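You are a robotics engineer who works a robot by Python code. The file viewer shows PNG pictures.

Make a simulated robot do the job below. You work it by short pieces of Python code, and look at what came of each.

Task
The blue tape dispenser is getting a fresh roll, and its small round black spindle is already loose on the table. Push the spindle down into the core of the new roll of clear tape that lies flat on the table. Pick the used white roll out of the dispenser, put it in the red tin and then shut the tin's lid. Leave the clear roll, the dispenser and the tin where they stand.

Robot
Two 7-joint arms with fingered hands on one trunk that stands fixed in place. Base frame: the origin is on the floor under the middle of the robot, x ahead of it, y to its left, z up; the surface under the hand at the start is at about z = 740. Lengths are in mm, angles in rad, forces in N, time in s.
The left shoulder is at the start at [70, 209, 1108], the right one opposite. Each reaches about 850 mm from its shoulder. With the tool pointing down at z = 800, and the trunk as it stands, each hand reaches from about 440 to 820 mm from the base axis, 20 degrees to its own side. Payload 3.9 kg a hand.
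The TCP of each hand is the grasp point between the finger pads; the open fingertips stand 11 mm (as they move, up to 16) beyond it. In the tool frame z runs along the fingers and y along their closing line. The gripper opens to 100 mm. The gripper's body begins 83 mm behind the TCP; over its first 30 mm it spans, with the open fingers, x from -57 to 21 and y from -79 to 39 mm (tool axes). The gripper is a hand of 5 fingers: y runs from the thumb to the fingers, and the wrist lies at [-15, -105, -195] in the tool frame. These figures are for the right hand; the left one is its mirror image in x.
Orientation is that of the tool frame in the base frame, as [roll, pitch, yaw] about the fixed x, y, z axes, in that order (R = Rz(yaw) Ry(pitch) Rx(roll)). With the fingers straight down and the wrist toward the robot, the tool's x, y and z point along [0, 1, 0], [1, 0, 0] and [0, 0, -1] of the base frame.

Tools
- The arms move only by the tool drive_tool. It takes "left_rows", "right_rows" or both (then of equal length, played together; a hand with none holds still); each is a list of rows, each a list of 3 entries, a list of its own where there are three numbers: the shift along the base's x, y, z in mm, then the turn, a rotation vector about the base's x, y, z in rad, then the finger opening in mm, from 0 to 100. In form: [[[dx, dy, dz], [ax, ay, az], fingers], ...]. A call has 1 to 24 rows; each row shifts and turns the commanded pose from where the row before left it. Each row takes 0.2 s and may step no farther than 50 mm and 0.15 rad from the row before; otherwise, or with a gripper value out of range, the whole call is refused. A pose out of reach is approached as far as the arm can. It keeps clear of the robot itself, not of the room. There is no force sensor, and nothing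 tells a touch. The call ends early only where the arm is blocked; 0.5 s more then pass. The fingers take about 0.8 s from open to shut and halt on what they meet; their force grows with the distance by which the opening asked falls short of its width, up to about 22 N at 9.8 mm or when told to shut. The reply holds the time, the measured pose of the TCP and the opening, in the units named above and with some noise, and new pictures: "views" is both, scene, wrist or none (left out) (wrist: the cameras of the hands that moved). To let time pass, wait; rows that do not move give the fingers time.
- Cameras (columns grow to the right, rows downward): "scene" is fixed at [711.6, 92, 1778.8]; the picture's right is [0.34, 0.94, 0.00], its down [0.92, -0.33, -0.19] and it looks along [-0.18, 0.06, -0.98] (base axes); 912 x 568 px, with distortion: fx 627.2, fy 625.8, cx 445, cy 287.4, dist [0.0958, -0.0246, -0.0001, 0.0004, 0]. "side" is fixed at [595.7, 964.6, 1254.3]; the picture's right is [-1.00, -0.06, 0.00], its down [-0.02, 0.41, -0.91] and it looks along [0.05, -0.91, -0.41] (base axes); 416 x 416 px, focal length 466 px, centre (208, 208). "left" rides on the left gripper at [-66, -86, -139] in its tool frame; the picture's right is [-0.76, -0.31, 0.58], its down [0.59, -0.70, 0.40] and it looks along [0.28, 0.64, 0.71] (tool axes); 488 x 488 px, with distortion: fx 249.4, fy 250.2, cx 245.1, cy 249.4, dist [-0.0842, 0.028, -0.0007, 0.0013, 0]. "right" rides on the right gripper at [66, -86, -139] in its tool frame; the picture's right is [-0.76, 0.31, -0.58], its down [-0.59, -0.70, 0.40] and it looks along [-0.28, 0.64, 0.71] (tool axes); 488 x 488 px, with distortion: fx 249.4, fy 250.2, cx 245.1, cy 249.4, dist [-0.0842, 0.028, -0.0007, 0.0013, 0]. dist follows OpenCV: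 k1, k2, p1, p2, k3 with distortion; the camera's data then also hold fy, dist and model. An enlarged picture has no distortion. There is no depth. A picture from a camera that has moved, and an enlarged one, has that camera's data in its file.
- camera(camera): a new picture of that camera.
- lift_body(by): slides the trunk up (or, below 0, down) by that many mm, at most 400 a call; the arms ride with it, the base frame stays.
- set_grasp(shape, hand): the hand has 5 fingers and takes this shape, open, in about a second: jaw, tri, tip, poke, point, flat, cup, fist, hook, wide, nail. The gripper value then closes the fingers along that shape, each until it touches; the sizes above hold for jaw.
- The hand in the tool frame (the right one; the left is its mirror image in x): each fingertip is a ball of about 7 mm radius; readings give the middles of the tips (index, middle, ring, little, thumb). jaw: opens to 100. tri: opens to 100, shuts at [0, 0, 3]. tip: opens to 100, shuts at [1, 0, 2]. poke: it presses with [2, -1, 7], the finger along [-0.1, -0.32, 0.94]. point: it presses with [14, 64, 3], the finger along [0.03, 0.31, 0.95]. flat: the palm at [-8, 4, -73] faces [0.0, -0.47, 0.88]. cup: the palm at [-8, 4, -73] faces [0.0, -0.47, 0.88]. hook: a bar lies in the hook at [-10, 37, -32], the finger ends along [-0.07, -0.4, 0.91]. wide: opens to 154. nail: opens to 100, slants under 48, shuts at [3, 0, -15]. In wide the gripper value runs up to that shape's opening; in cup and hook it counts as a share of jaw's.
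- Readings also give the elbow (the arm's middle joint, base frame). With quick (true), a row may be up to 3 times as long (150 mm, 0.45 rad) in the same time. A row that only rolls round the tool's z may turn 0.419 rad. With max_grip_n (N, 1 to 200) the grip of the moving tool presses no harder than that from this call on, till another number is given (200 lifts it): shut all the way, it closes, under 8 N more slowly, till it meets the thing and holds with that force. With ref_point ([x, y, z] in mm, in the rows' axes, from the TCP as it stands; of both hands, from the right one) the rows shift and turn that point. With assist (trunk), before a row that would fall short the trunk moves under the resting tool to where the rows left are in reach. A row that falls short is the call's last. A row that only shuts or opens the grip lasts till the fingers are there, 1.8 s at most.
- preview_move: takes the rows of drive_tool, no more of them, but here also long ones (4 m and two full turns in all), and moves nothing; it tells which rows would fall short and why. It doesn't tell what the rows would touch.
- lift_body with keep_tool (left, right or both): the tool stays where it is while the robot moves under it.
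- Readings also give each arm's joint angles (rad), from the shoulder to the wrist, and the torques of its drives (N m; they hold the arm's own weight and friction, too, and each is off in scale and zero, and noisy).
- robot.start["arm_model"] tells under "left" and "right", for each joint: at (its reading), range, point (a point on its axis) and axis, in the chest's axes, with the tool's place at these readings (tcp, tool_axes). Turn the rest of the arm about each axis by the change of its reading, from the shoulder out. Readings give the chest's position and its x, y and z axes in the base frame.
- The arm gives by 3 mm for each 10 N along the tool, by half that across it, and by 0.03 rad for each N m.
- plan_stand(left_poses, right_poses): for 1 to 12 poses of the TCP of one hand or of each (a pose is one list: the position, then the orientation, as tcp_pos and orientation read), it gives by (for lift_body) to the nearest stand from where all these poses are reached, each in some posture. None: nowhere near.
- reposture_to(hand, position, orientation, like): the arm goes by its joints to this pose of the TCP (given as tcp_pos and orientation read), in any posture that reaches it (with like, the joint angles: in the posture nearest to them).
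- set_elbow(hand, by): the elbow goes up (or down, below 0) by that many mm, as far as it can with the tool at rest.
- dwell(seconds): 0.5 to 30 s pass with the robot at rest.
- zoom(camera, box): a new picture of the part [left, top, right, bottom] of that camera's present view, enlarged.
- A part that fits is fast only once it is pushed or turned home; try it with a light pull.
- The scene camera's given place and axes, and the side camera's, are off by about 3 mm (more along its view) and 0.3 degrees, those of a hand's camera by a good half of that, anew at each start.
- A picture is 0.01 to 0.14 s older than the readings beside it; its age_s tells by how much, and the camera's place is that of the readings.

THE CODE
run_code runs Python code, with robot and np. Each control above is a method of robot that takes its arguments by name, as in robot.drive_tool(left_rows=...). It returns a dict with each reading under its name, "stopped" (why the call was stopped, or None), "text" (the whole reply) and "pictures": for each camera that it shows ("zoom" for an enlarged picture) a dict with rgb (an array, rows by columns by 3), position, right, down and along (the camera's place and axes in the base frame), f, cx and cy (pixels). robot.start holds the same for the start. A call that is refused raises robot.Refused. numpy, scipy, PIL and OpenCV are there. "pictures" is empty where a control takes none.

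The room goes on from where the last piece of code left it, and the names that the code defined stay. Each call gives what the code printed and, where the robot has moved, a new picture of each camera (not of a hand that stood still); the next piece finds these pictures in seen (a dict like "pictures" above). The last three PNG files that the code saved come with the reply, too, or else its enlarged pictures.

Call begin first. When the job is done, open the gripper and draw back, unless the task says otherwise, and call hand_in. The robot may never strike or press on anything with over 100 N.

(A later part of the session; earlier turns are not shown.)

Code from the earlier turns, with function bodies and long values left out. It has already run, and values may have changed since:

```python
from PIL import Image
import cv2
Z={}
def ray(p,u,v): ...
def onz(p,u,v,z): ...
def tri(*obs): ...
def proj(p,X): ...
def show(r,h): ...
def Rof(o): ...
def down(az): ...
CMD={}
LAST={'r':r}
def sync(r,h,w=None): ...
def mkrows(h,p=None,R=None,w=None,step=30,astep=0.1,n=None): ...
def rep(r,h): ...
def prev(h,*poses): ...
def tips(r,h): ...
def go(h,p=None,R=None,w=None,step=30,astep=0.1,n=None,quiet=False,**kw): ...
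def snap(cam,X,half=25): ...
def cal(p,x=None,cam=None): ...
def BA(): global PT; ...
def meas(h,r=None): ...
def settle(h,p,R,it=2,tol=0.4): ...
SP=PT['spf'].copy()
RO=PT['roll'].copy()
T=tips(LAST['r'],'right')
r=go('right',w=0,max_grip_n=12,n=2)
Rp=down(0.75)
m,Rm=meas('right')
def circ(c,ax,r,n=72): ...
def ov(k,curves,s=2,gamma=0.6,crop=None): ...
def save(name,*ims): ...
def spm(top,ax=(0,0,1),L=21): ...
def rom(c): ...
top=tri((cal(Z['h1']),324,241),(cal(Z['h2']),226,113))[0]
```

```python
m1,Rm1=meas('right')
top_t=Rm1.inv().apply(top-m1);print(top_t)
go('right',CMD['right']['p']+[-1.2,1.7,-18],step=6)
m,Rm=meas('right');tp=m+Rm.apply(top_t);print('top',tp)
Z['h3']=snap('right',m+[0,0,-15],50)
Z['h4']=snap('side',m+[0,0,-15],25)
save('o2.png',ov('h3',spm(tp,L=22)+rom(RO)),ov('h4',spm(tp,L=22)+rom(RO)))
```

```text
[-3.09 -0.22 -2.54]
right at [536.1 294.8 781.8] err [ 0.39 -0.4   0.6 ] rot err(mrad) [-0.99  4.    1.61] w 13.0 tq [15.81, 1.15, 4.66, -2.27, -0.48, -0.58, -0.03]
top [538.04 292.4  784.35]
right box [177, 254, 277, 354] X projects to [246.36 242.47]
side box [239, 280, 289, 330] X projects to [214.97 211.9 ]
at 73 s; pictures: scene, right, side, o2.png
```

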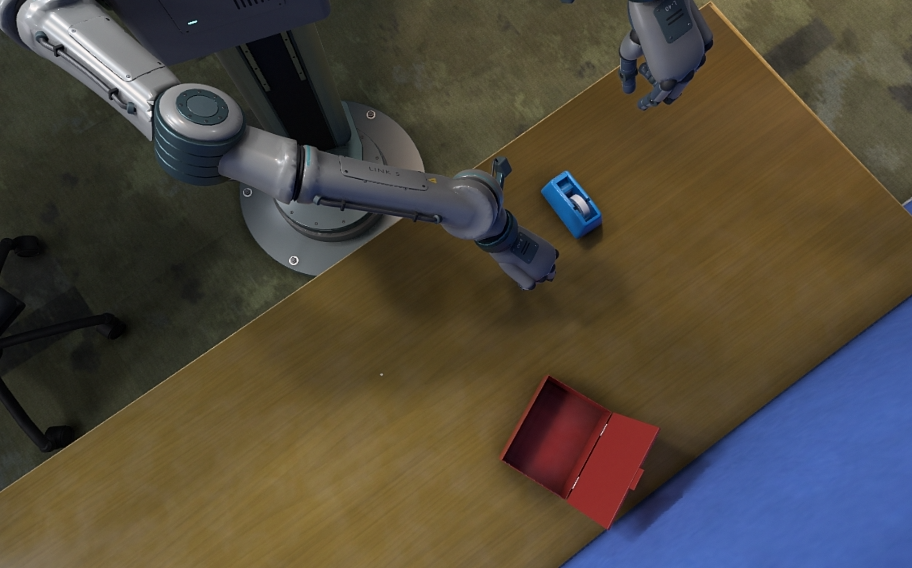

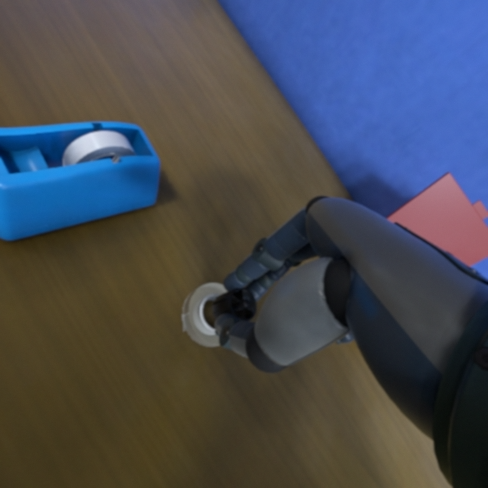

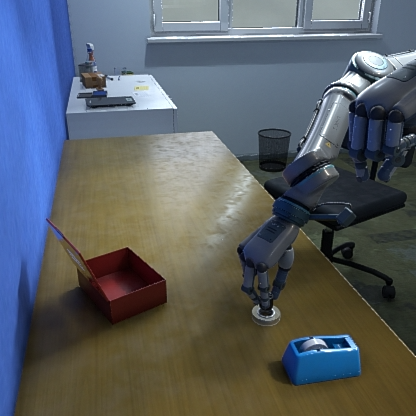

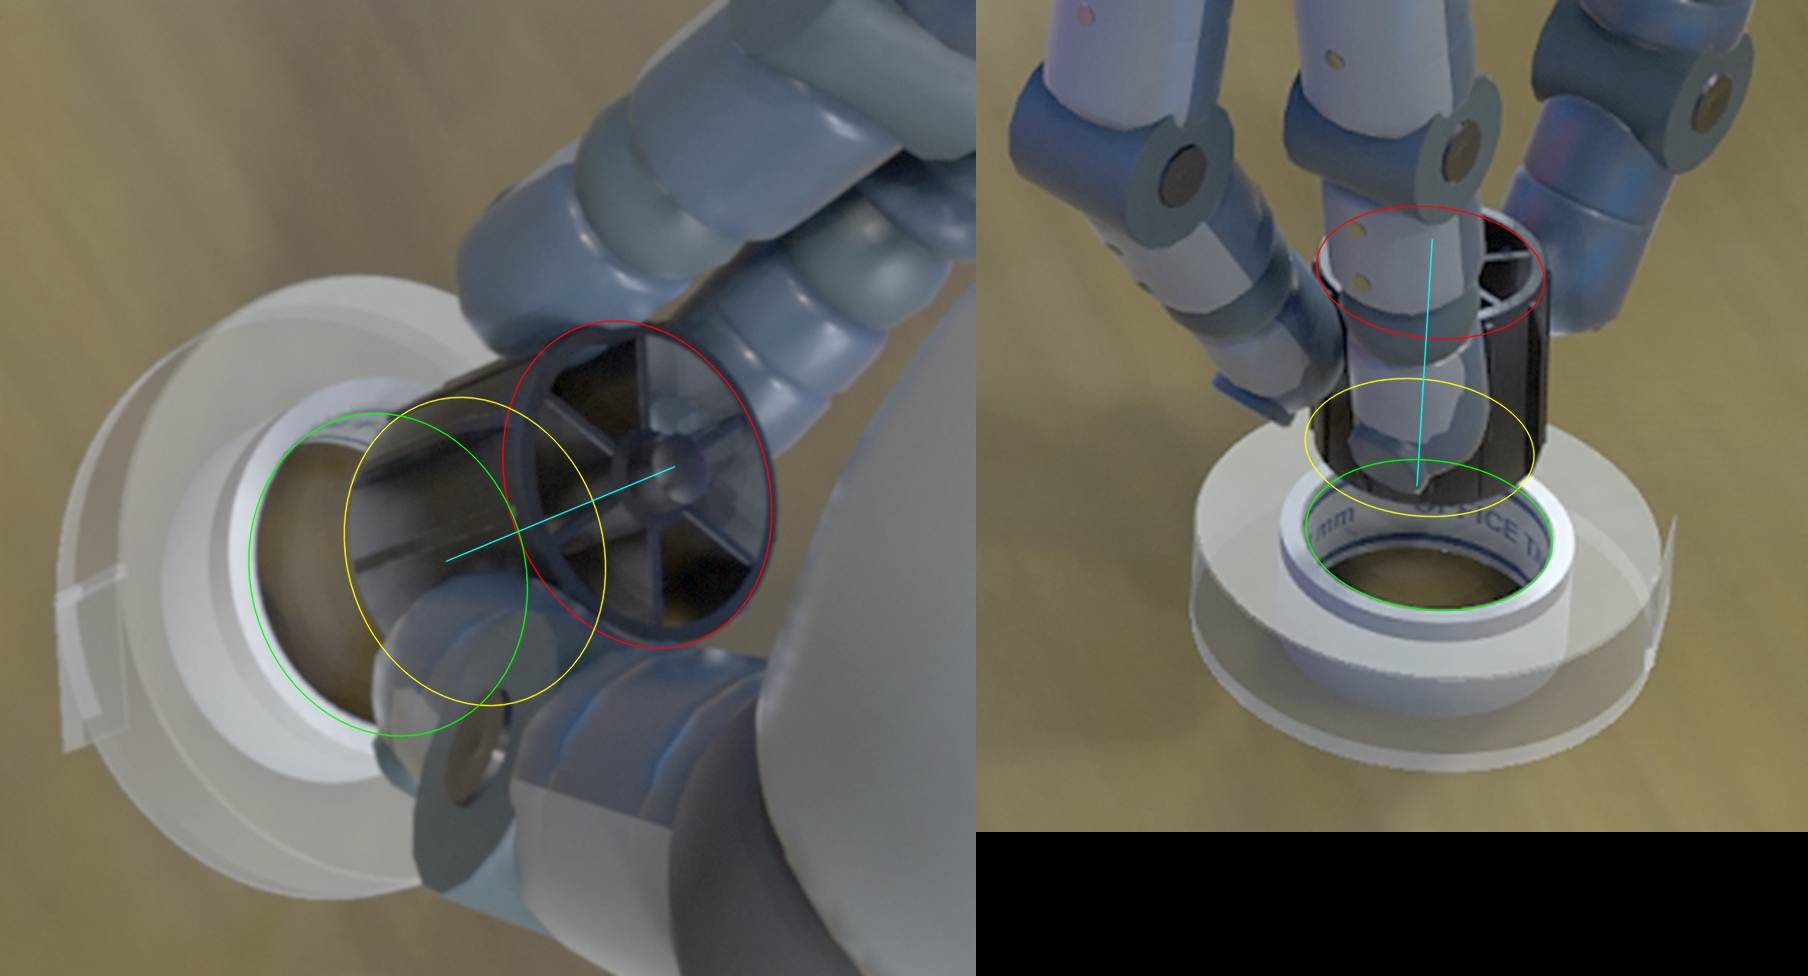

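```python
go('right',CMD['right']['p']+[-0.6,0,-4],step=2)
for i in range(3):
    go('right',CMD['right']['p']+[0,0,-3],step=1.5)
m,Rm=meas('right');tp=m+Rm.apply(top_t);print('top',tp,LAST['r']['right_fingertips'])
Z['h3']=snap('right',m+[0,0,-15],50)
Z['h4']=snap('side',m+[0,0,-10],25)
save('o2.png',ov('h3',spm(tp,L=22)+rom(RO)),ov('h4',spm(tp,L=22)+rom(RO)))
```

```text
right at [534.5 294.8 776.9] err [-0.61 -0.4  -0.3 ] rot err(mrad) [-0.99  4.    1.61] w 13.5 tq [15.45, 0.29, 4.61, -2.88, -0.5, -0.57, -0.04]
right at [534.9 294.8 774.4] err [-0.21 -0.4   0.2 ] rot err(mrad) [0.49 2.4  1.62] w 13.5 tq [15.8, -0.08, 4.77, -2.46, -0.51, -0.41, -0.04]
right at [535.5 294.9 772.1] err [ 0.39 -0.3   0.9 ] rot err(mrad) [0.49 2.4  1.62] w 13.5 tq [14.93, 0.27, 4.73, -2.35, -0.33, -0.58, -0.1]
right at [534.4 294.1 771.2] err [-0.71 -1.1   3.  ] rot err(mrad) [-0.97  1.03  2.62] w 13.7 tq [13.59, 0.46, 3.46, -1.26, -0.28, -0.12, -0.09]
top [536.33 291.7  773.76] [[9.5, 12.0, 3.1], [-10.1, 13.9, 3.7], [-22.9, -19.4, -54.8], [-31.0, -17.0, -62.7], [0.1, -18.3, 3.4]]
right box [179, 256, 279, 356] X projects to [247.83 240.47]
side box [240, 282, 290, 332] X projects to [213.31 215.53]
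at 78 s; pictures: scene, right, side, o2.png
```

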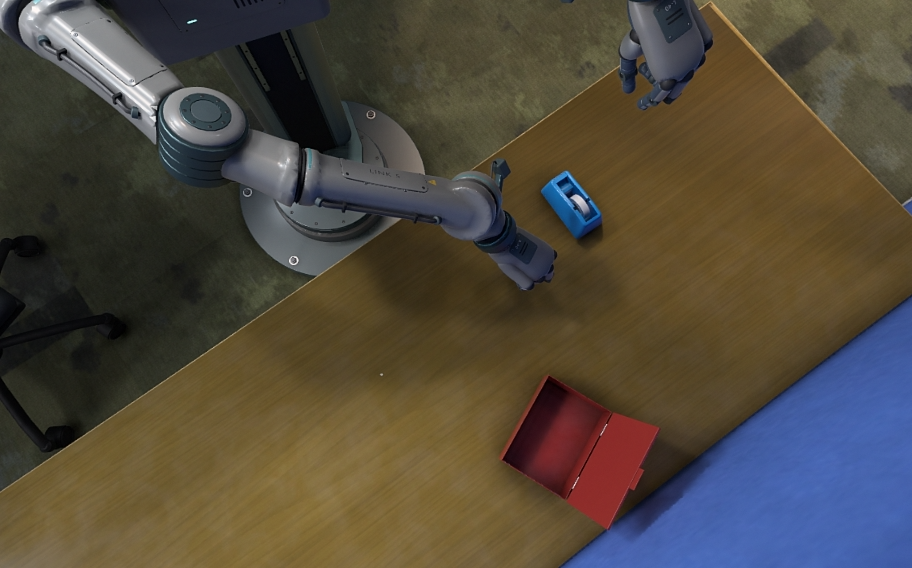

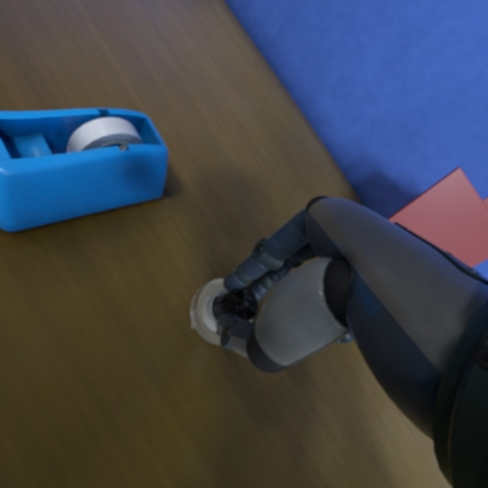

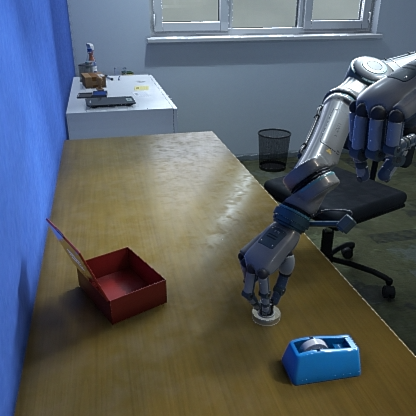

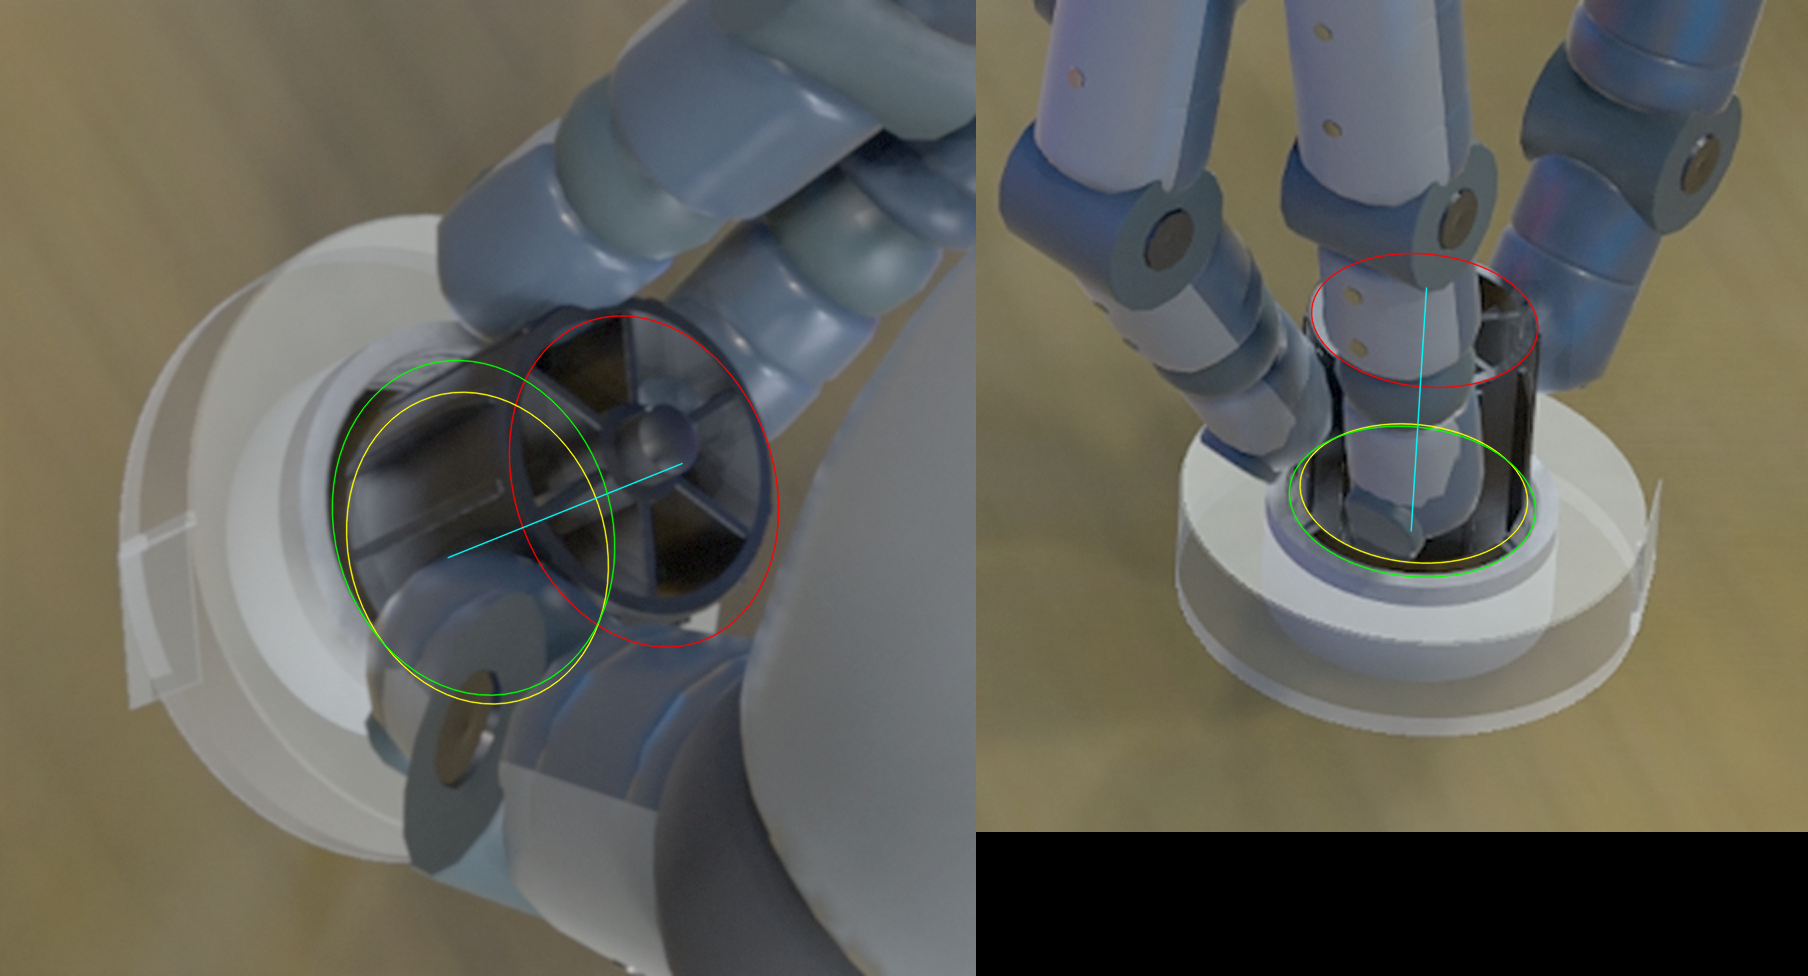

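```python
go('right',CMD['right']['p']+[0,0,5],step=2.5)
go('right',CMD['right']['p']+[0.2,1.2,0],n=2)
for i in range(3):
    go('right',CMD['right']['p']+[0,0,-2],step=1)
m,Rm=meas('right');tp=m+Rm.apply(top_t);print('top',tp,LAST['r']['right_fingertips'])
Z['h3']=snap('right',m+[0,0,-15],50)
Z['h4']=snap('side',m+[0,0,-10],25)
save('o2.png',ov('h3',rom(RO)),ov('h4',rom(RO)))
```

```text
right at [532.9 293.9 775.5] err [-2.21 -1.3   2.3 ] rot err(mrad) [-1.05  2.58  2.62] w 13.5 tq [15.32, 0.54, 5.02, -2.35, -0.34, -0.44, -0.12]
right at [535.2 295.9 774.9] err [-0.11 -0.5   1.7 ] rot err(mrad) [-1.05  2.58  2.62] w 13.5 tq [15.08, -0.34, 5.03, -2.55, -0.38, -0.43, -0.09]
right at [534.5 296.6 771.9] err [-0.81  0.2   0.7 ] rot err(mrad) [-2.41  4.05  2.6 ] w 16.4 tq [15.94, -0.24, 4.75, -2.01, -0.53, -0.57, -0.06]
right at [535.  297.4 770.4] err [-0.31  1.    1.2 ] rot err(mrad) [-0.31  3.26  1.62] w 16.4 tq [13.75, -0.45, 3.84, -1.96, -0.47, -0.24, -0.07]
right at [535.5 296.9 770. ] err [0.19 0.5  2.8 ] rot err(mrad) [-0.97  1.03  3.62] w 17.2 tq [13.5, -0.04, 3.66, -0.78, -0.31, -0.1, -0.05]
top [537.44 294.5  772.56] [[7.5, 12.4, 2.9], [-10.1, 13.9, 3.7], [-22.9, -19.4, -54.8], [-31.0, -17.0, -62.7], [0.1, -18.3, 3.4]]
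right box [177, 253, 277, 353] X projects to [246.21 241.46]
side box [240, 284, 290, 334] X projects to [208.45 211.63]
at 84 s; pictures: scene, right, side, o2.png
```

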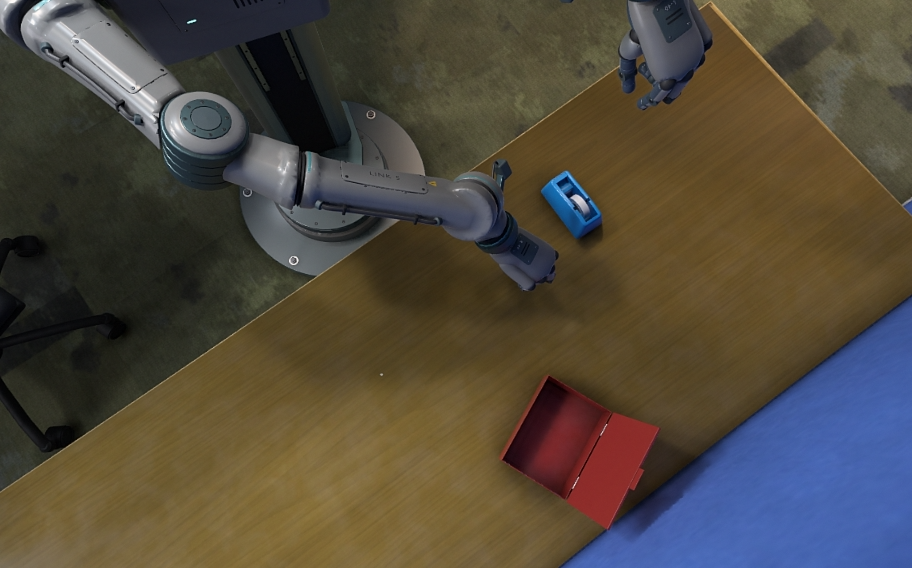

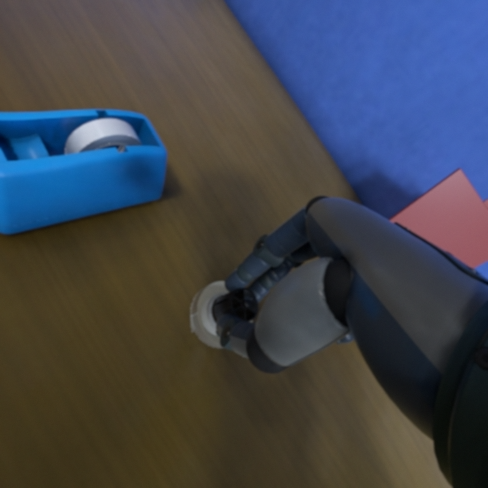

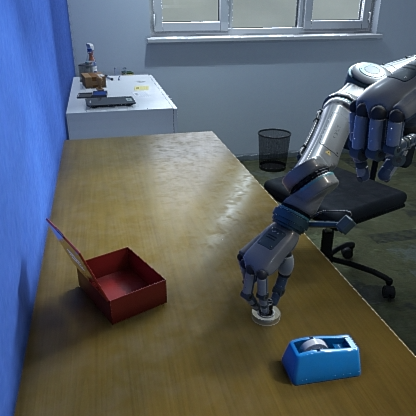

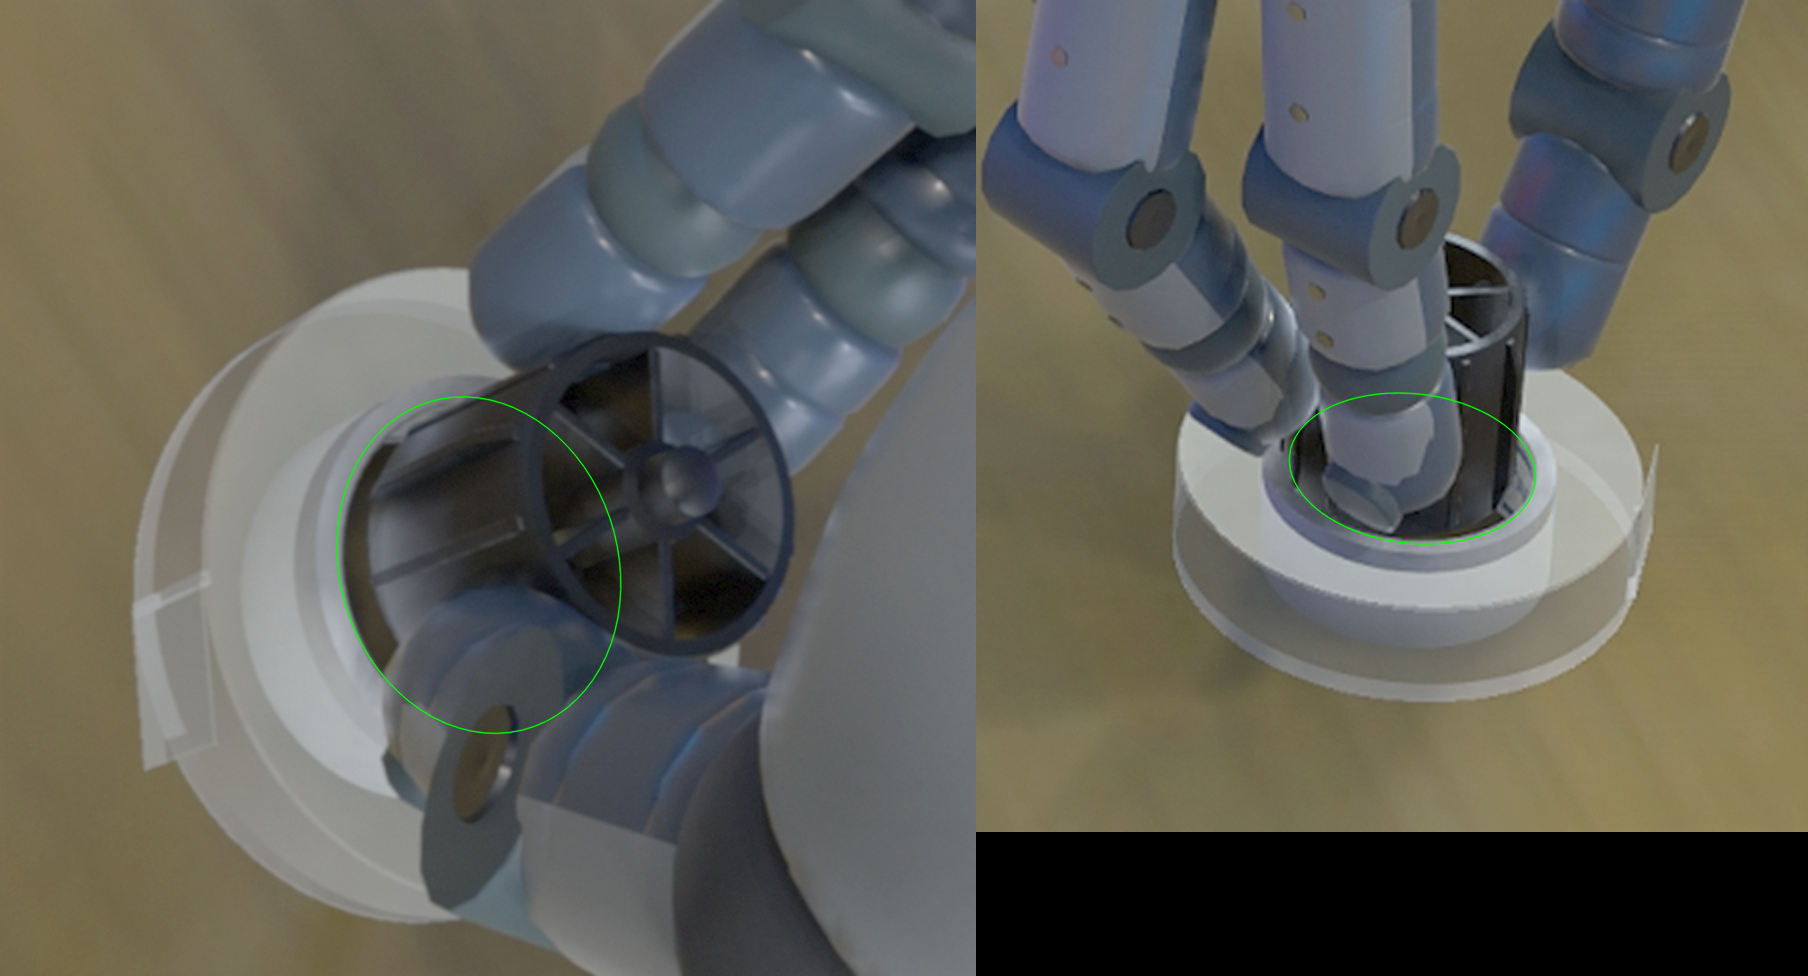

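```python
go('right',CMD['right']['p']+[0,0,5],step=2.5)
go('right',CMD['right']['p']+[-1.0,-0.3,0],n=2)
go('right',CMD['right']['p']+[0,0,-1],n=2)
m,Rm=meas('right');tp=m+Rm.apply(top_t);print('top',tp,LAST['r']['right_fingertips'])
Z['h3']=snap('right',m+[0,0,-15],40)
Z['h4']=snap('side',m+[0,0,-10],20)
save('o2.png',ov('h3',[]),ov('h4',[]))
```

```text
right at [534.9 296.4 771.3] err [-0.41 -0.   -0.9 ] rot err(mrad) [-0.37  1.85  2.62] w 16.2 tq [15.6, -0.28, 5.1, -1.55, -0.34, -0.52, -0.11]
right at [533.5 296.5 772.9] err [-0.81  0.4   0.7 ] rot err(mrad) [-0.37  1.85  2.62] w 17.1 tq [15.58, -0.19, 5.06, -1.4, -0.42, -0.56, -0.11]
right at [533.8 297.6 772.2] err [-0.51  1.5   1.  ] rot err(mrad) [-0.37  1.85  2.62] w 17.2 tq [15.2, -0.92, 4.98, -1.77, -0.42, -0.57, -0.07]
top [535.74 295.2  774.75] [[9.4, 13.1, 2.6], [-7.5, 15.4, 4.2], [-22.9, -19.4, -54.8], [-31.0, -17.0, -62.7], [-0.3, -17.9, 2.3]]
right box [187, 265, 267, 345] X projects to [249.9  241.69]
side box [246, 288, 286, 328] X projects to [209.25 214.99]
at 89 s; pictures: scene, side, o2.png
```

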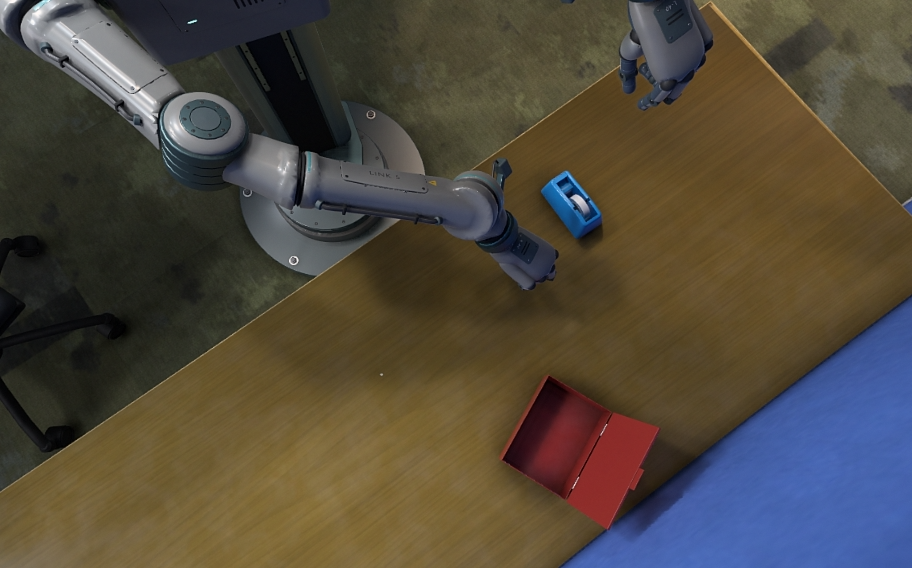

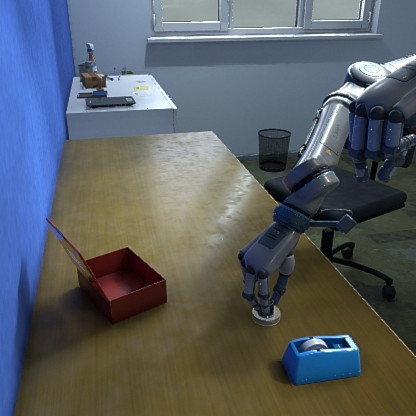

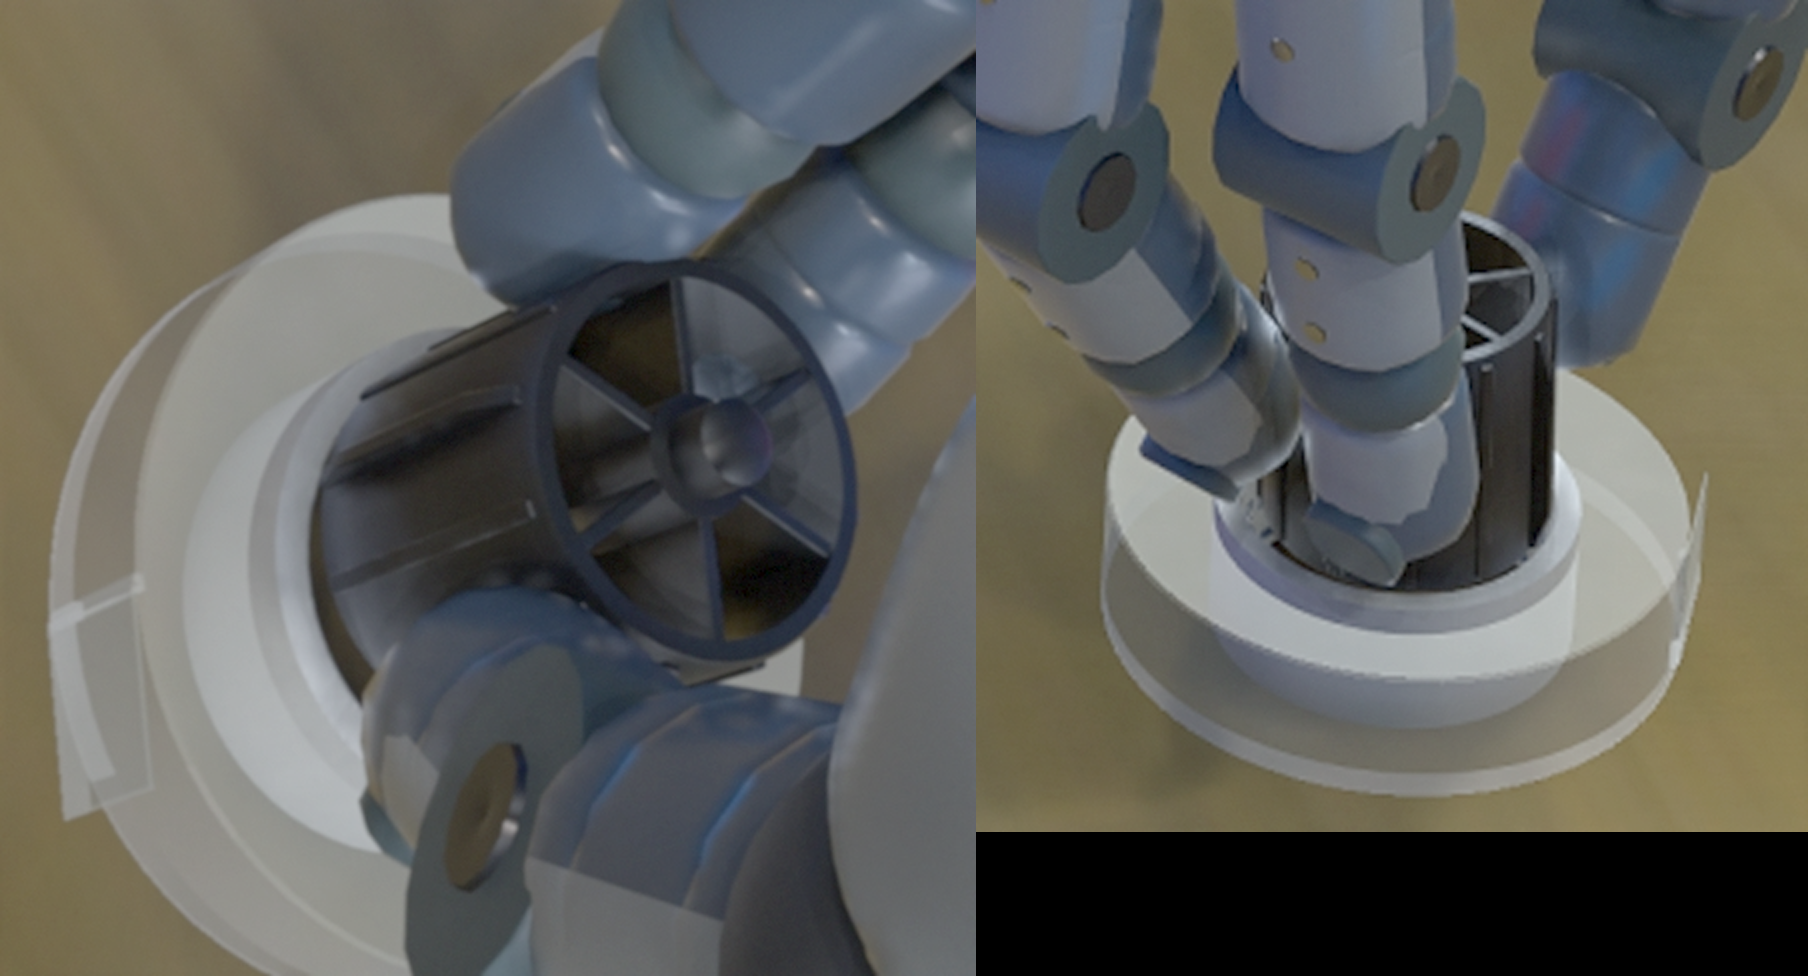

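```python
go('right',CMD['right']['p']+[0.4,-0.9,0],n=2)
go('right',CMD['right']['p']+[0,0,-1.5],n=2)
go('right',CMD['right']['p']+[0,0,-1.5],n=2)
go('right',CMD['right']['p']+[0,0,-1.5],n=2)
m,Rm=meas('right');tp=m+Rm.apply(top_t);print('top',tp,LAST['r']['right_fingertips'])
Z['h3']=snap('right',m+[0,0,-15],40)
Z['h4']=snap('side',m+[0,0,-10],20)
save('o2.png',ov('h3',[]),ov('h4',[]))
```

```text
right at [533.4 295.4 770.7] err [-1.31  0.2  -0.5 ] rot err(mrad) [-0.37  1.85  2.62] w 17.1 tq [15.44, -0.39, 5.04, -1.63, -0.38, -0.5, -0.12]
right at [533.5 295.9 770.1] err [-1.21  0.7   0.4 ] rot err(mrad) [-0.37  1.85  2.62] w 16.8 tq [14.54, -0.8, 4.52, -1.25, -0.37, -0.39, -0.08]
right at [534.7 295.7 769.4] err [-0.01  0.5   1.2 ] rot err(mrad) [ 0.39 -0.43  2.64] w 17.0 tq [13.74, -0.94, 4.17, -0.97, -0.28, -0.34, -0.07]
right at [534.6 295.9 768.1] err [-0.11  0.7   1.4 ] rot err(mrad) [ 1.75 -1.9   2.65] w 17.7 tq [12.75, -1.06, 3.53, -1.07, -0.28, -0.28, -0.13]
top [536.53 293.49 770.66] [[8.6, 11.3, 3.5], [-7.3, 13.7, 2.2], [-22.9, -19.4, -54.8], [-31.4, -16.7, -63.1], [-0.6, -17.4, 3.6]]
right box [186, 265, 266, 345] X projects to [250.26 245.07]
side box [245, 289, 285, 329] X projects to [213.01 218.36]
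at 94 s; pictures: scene, side, o2.png
```

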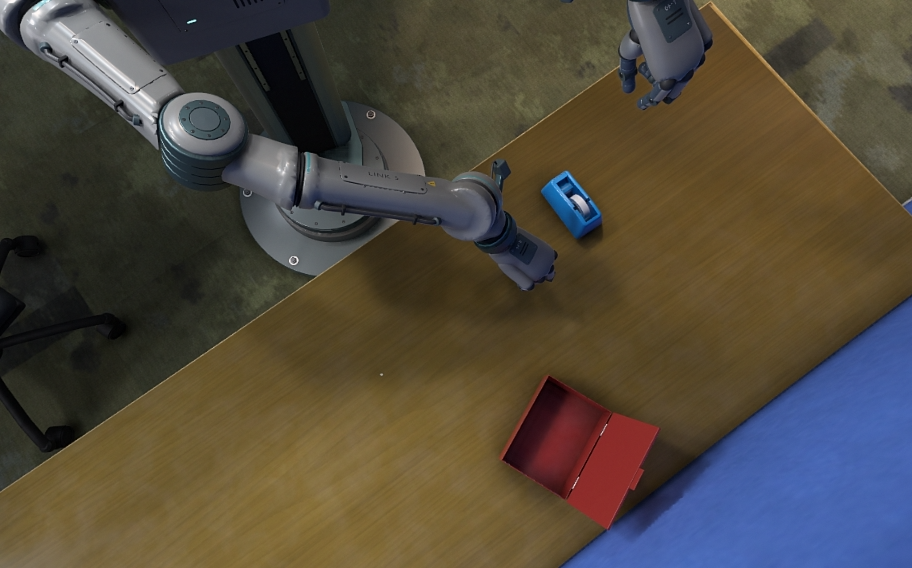

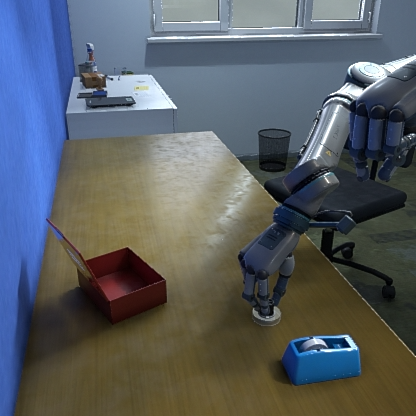

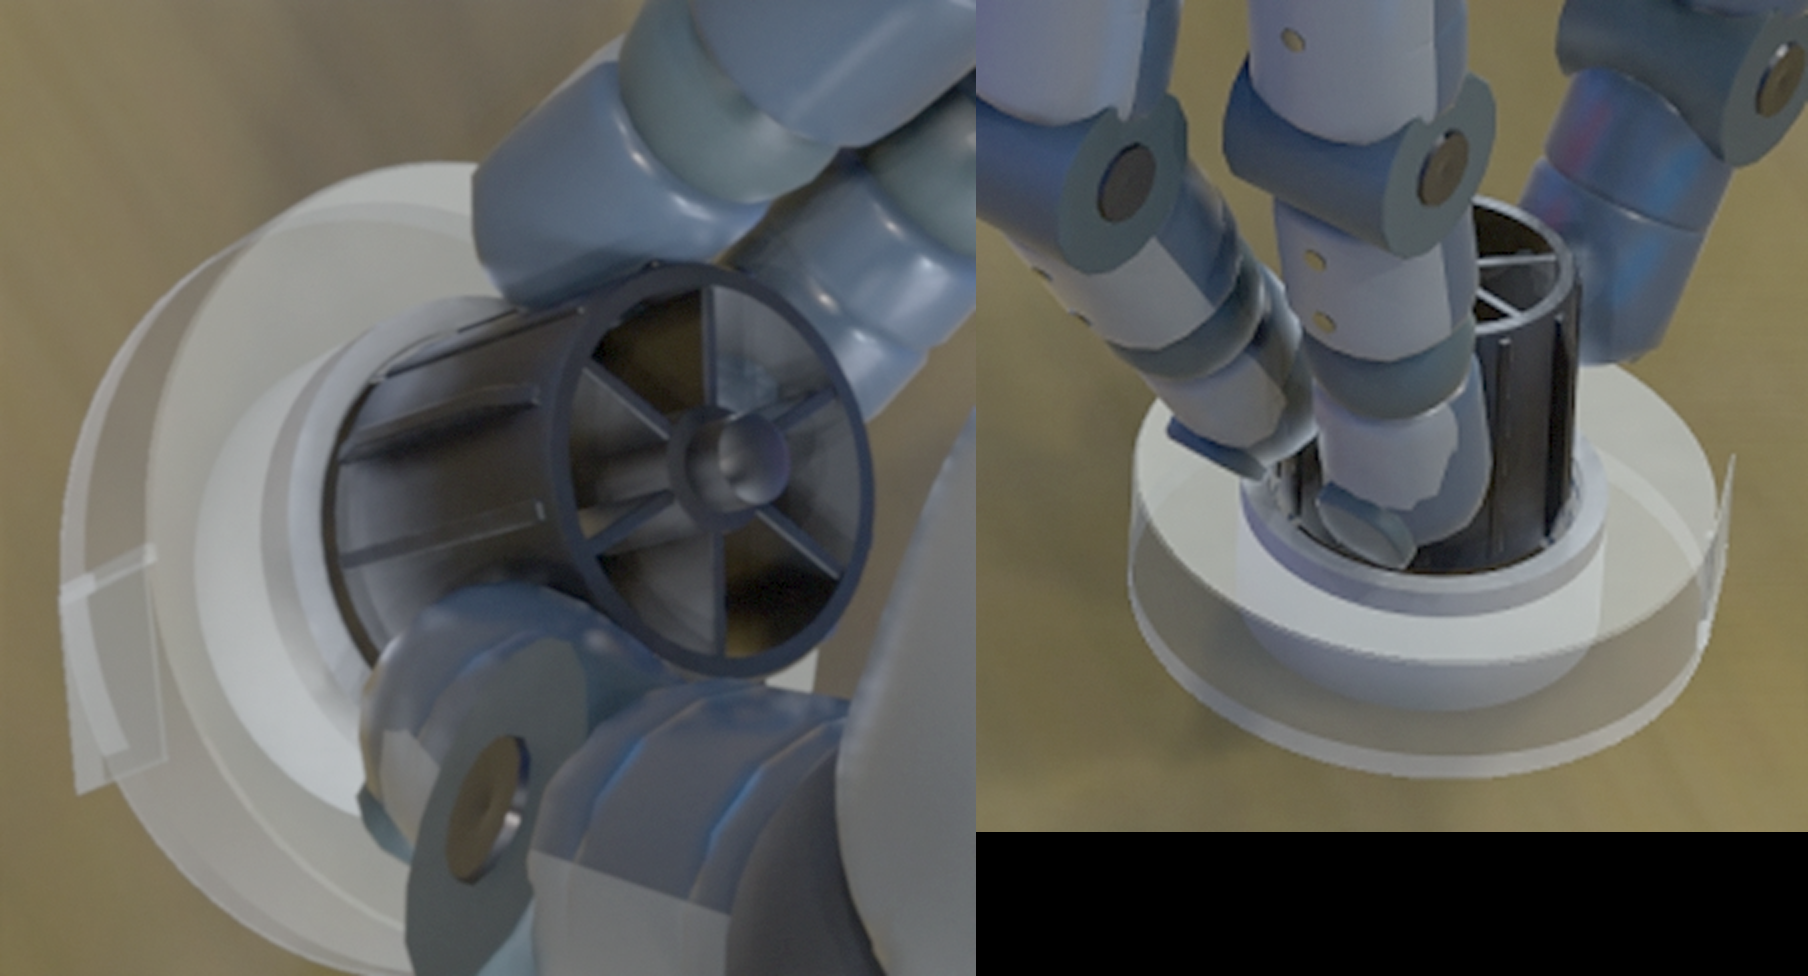

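```python
for i in range(4):
    r=go('right',CMD['right']['p']+[0,0,-2],n=2); print(r['right_fingertips'])
m,Rm=meas('right');tp=m+Rm.apply(top_t);print('top',tp)
Z['h3']=snap('right',m+[0,0,-10],40)
Z['h4']=snap('side',RO+[0,0,6],20)
tt=np.array([RO[0],RO[1],766.8])
save('o2.png',ov('h3',spm(tt)[:1]+rom(RO)),ov('h4',spm(tt)[:1]+rom(RO)))
```

```text
right at [534.6 296.1 764.6] err [-0.11  0.9  -0.1 ] rot err(mrad) [1.22 3.08 3.63] w 14.6 tq [14.57, -1.26, 4.66, -1.69, -0.41, -0.51, -0.07]
[[8.8, 12.5, 2.9], [-9.1, 14.9, 4.4], [-22.9, -19.4, -54.8], [-31.4, -16.7, -63.1], [-0.6, -17.4, 3.6]]
right at [534.3 296.3 763.8] err [-0.41  1.1   1.1 ] rot err(mrad) [1.22 3.08 3.63] w 14.7 tq [13.91, -0.53, 3.78, -0.63, -0.31, -0.25, -0.09]
[[8.8, 12.5, 2.9], [-9.1, 14.9, 4.4], [-22.9, -19.4, -54.8], [-31.4, -16.7, -63.1], [-0.6, -17.4, 3.6]]
right at [534.5 296.3 763.8] err [-0.21  1.1   3.1 ] rot err(mrad) [-2.39  1.08  3.61] w 14.7 tq [11.56, -0.74, 3.06, -1.18, -0.21, -0.08, -0.17]
[[8.8, 12.5, 2.9], [-9.1, 14.9, 4.4], [-22.9, -19.4, -54.8], [-31.4, -16.7, -63.1], [-0.6, -17.4, 3.6]]
right at [534.5 296.3 763.7] err [-0.21  1.1   5.  ] rot err(mrad) [-2.39  1.08  3.61] w 14.7 tq [9.98, -0.62, 1.88, -0.7, -0.16, 0.09, -0.2]
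[[8.8, 12.5, 2.9], [-9.1, 14.9, 4.4], [-22.9, -19.4, -54.8], [-31.4, -16.7, -63.1], [-0.6, -17.4, 3.6]]
top [536.44 293.91 766.26]
right box [191, 262, 271, 342] X projects to [245.97 241.74]
side box [244, 289, 284, 329] X projects to [210.7  209.35]
at 98 s; pictures: scene, right, side, o2.png
```

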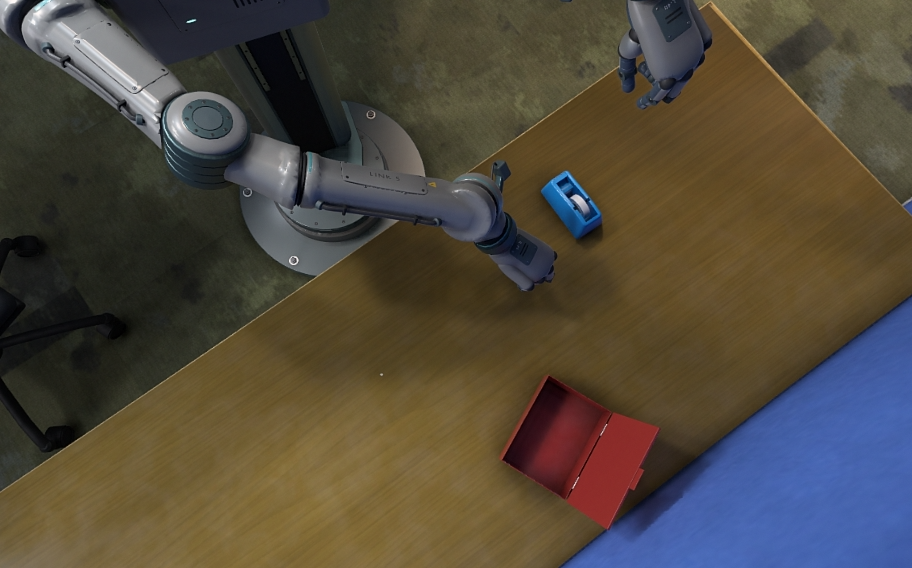

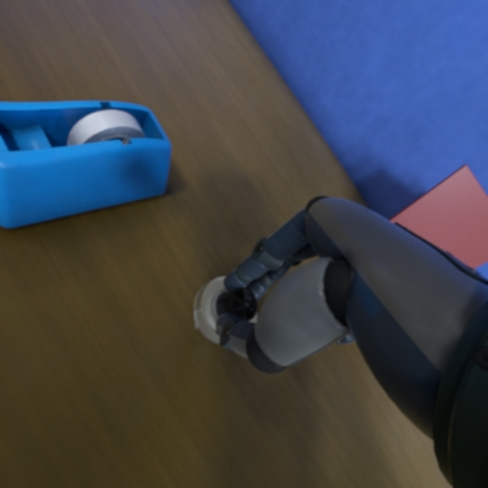

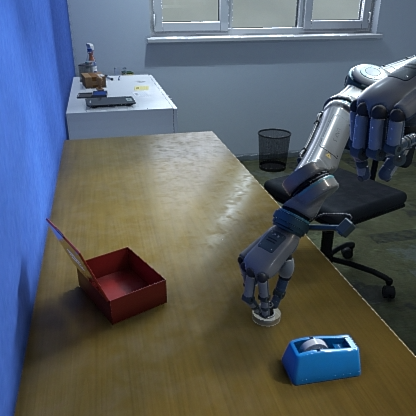

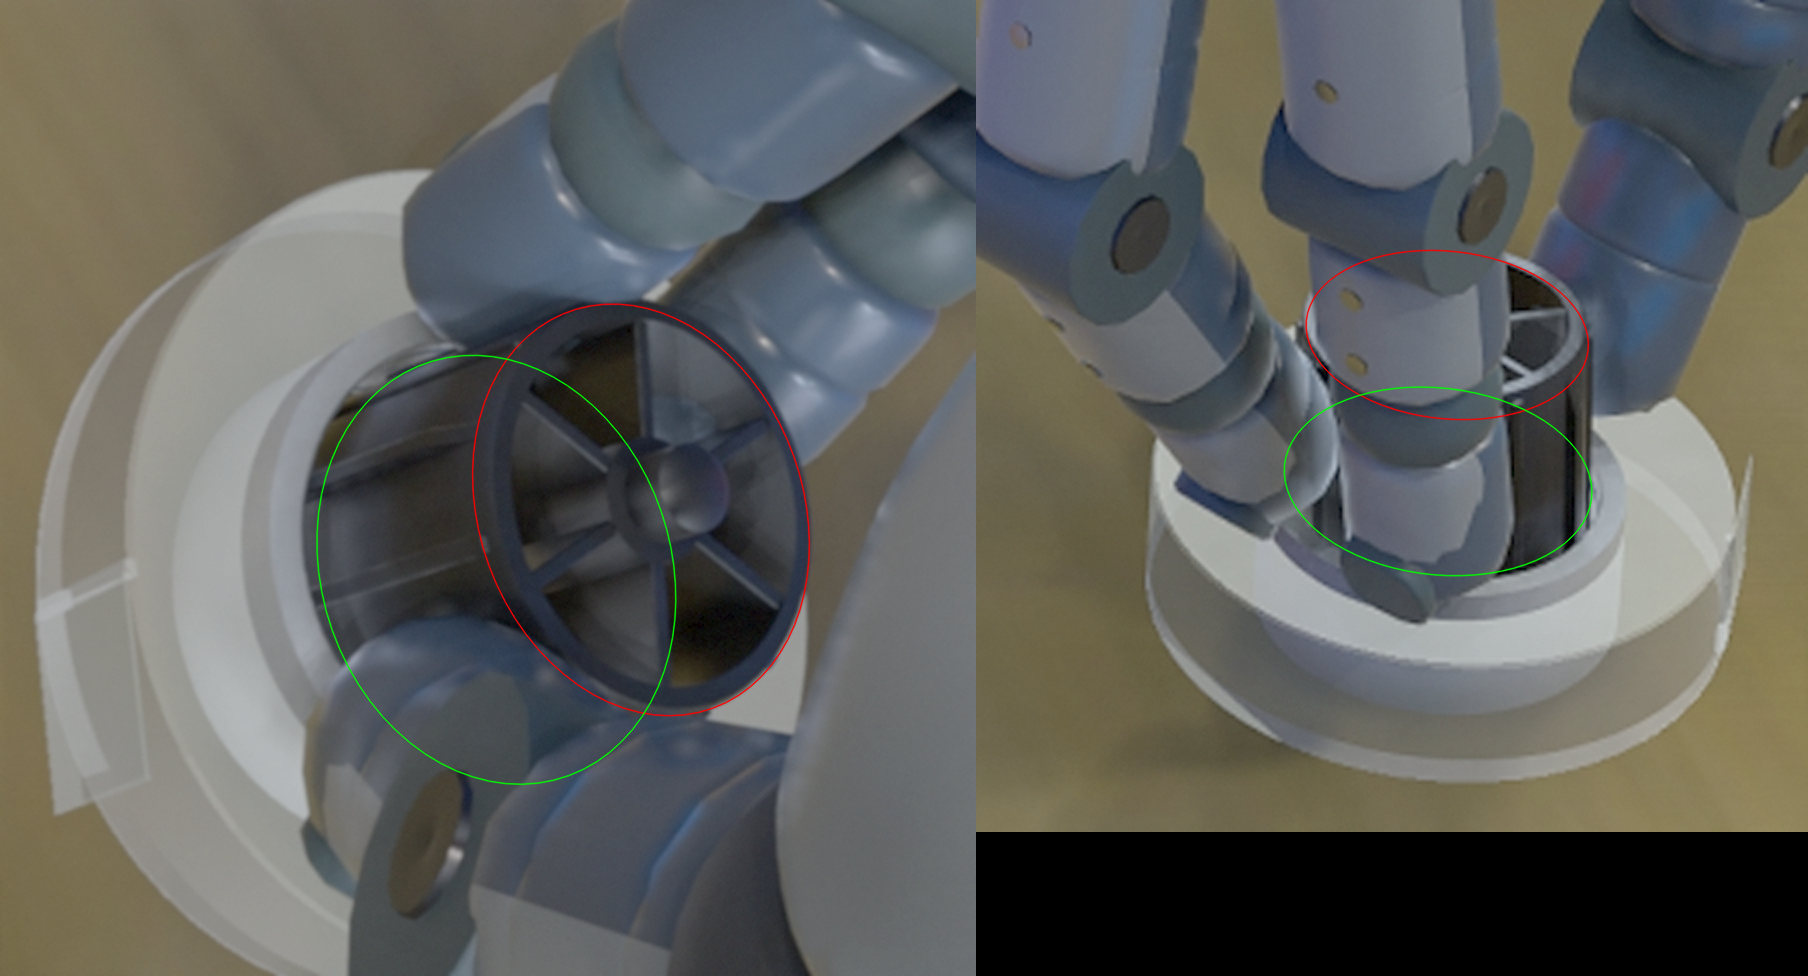

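```python
p_home=CMD['right']['p'].copy()
go('right',p_home+[0,0,9],step=2)
Z['h5']=snap('side',RO+[0,0,6],20)
go('right',p_home+[0,0,4],step=1.5)
go('right',p_home+[0,0,-1],step=1.5)
Z['h6']=snap('side',RO+[0,0,6],20)
save('o2.png',ov('h5',spm(tt)[:1]+rom(RO)),ov('h6',spm(tt)[:1]+rom(RO)))
```

```text
right at [534.6 296.3 768. ] err [-0.11  1.1   0.3 ] rot err(mrad) [-2.39  1.08  3.61] w 15.0 tq [14.96, -1.05, 5.11, -1.87, -0.39, -0.45, -0.11]
side box [244, 289, 284, 329] X projects to [210.7  209.35]
right at [534.5 295.2 764.2] err [-0.21 -0.    1.5 ] rot err(mrad) [0.49 2.4  3.62] w 15.4 tq [13.43, -0.89, 4.01, -1.5, -0.33, -0.37, -0.18]
right at [534.3 295.3 763.9] err [-0.41  0.1   6.2 ] rot err(mrad) [0.49 2.4  3.62] w 15.4 tq [10.58, 0.29, 1.95, -1.18, -0.45, 0.08, -0.26]
side box [244, 289, 284, 329] X projects to [210.7  209.35]
at 104 s; pictures: scene, side, o2.png
```

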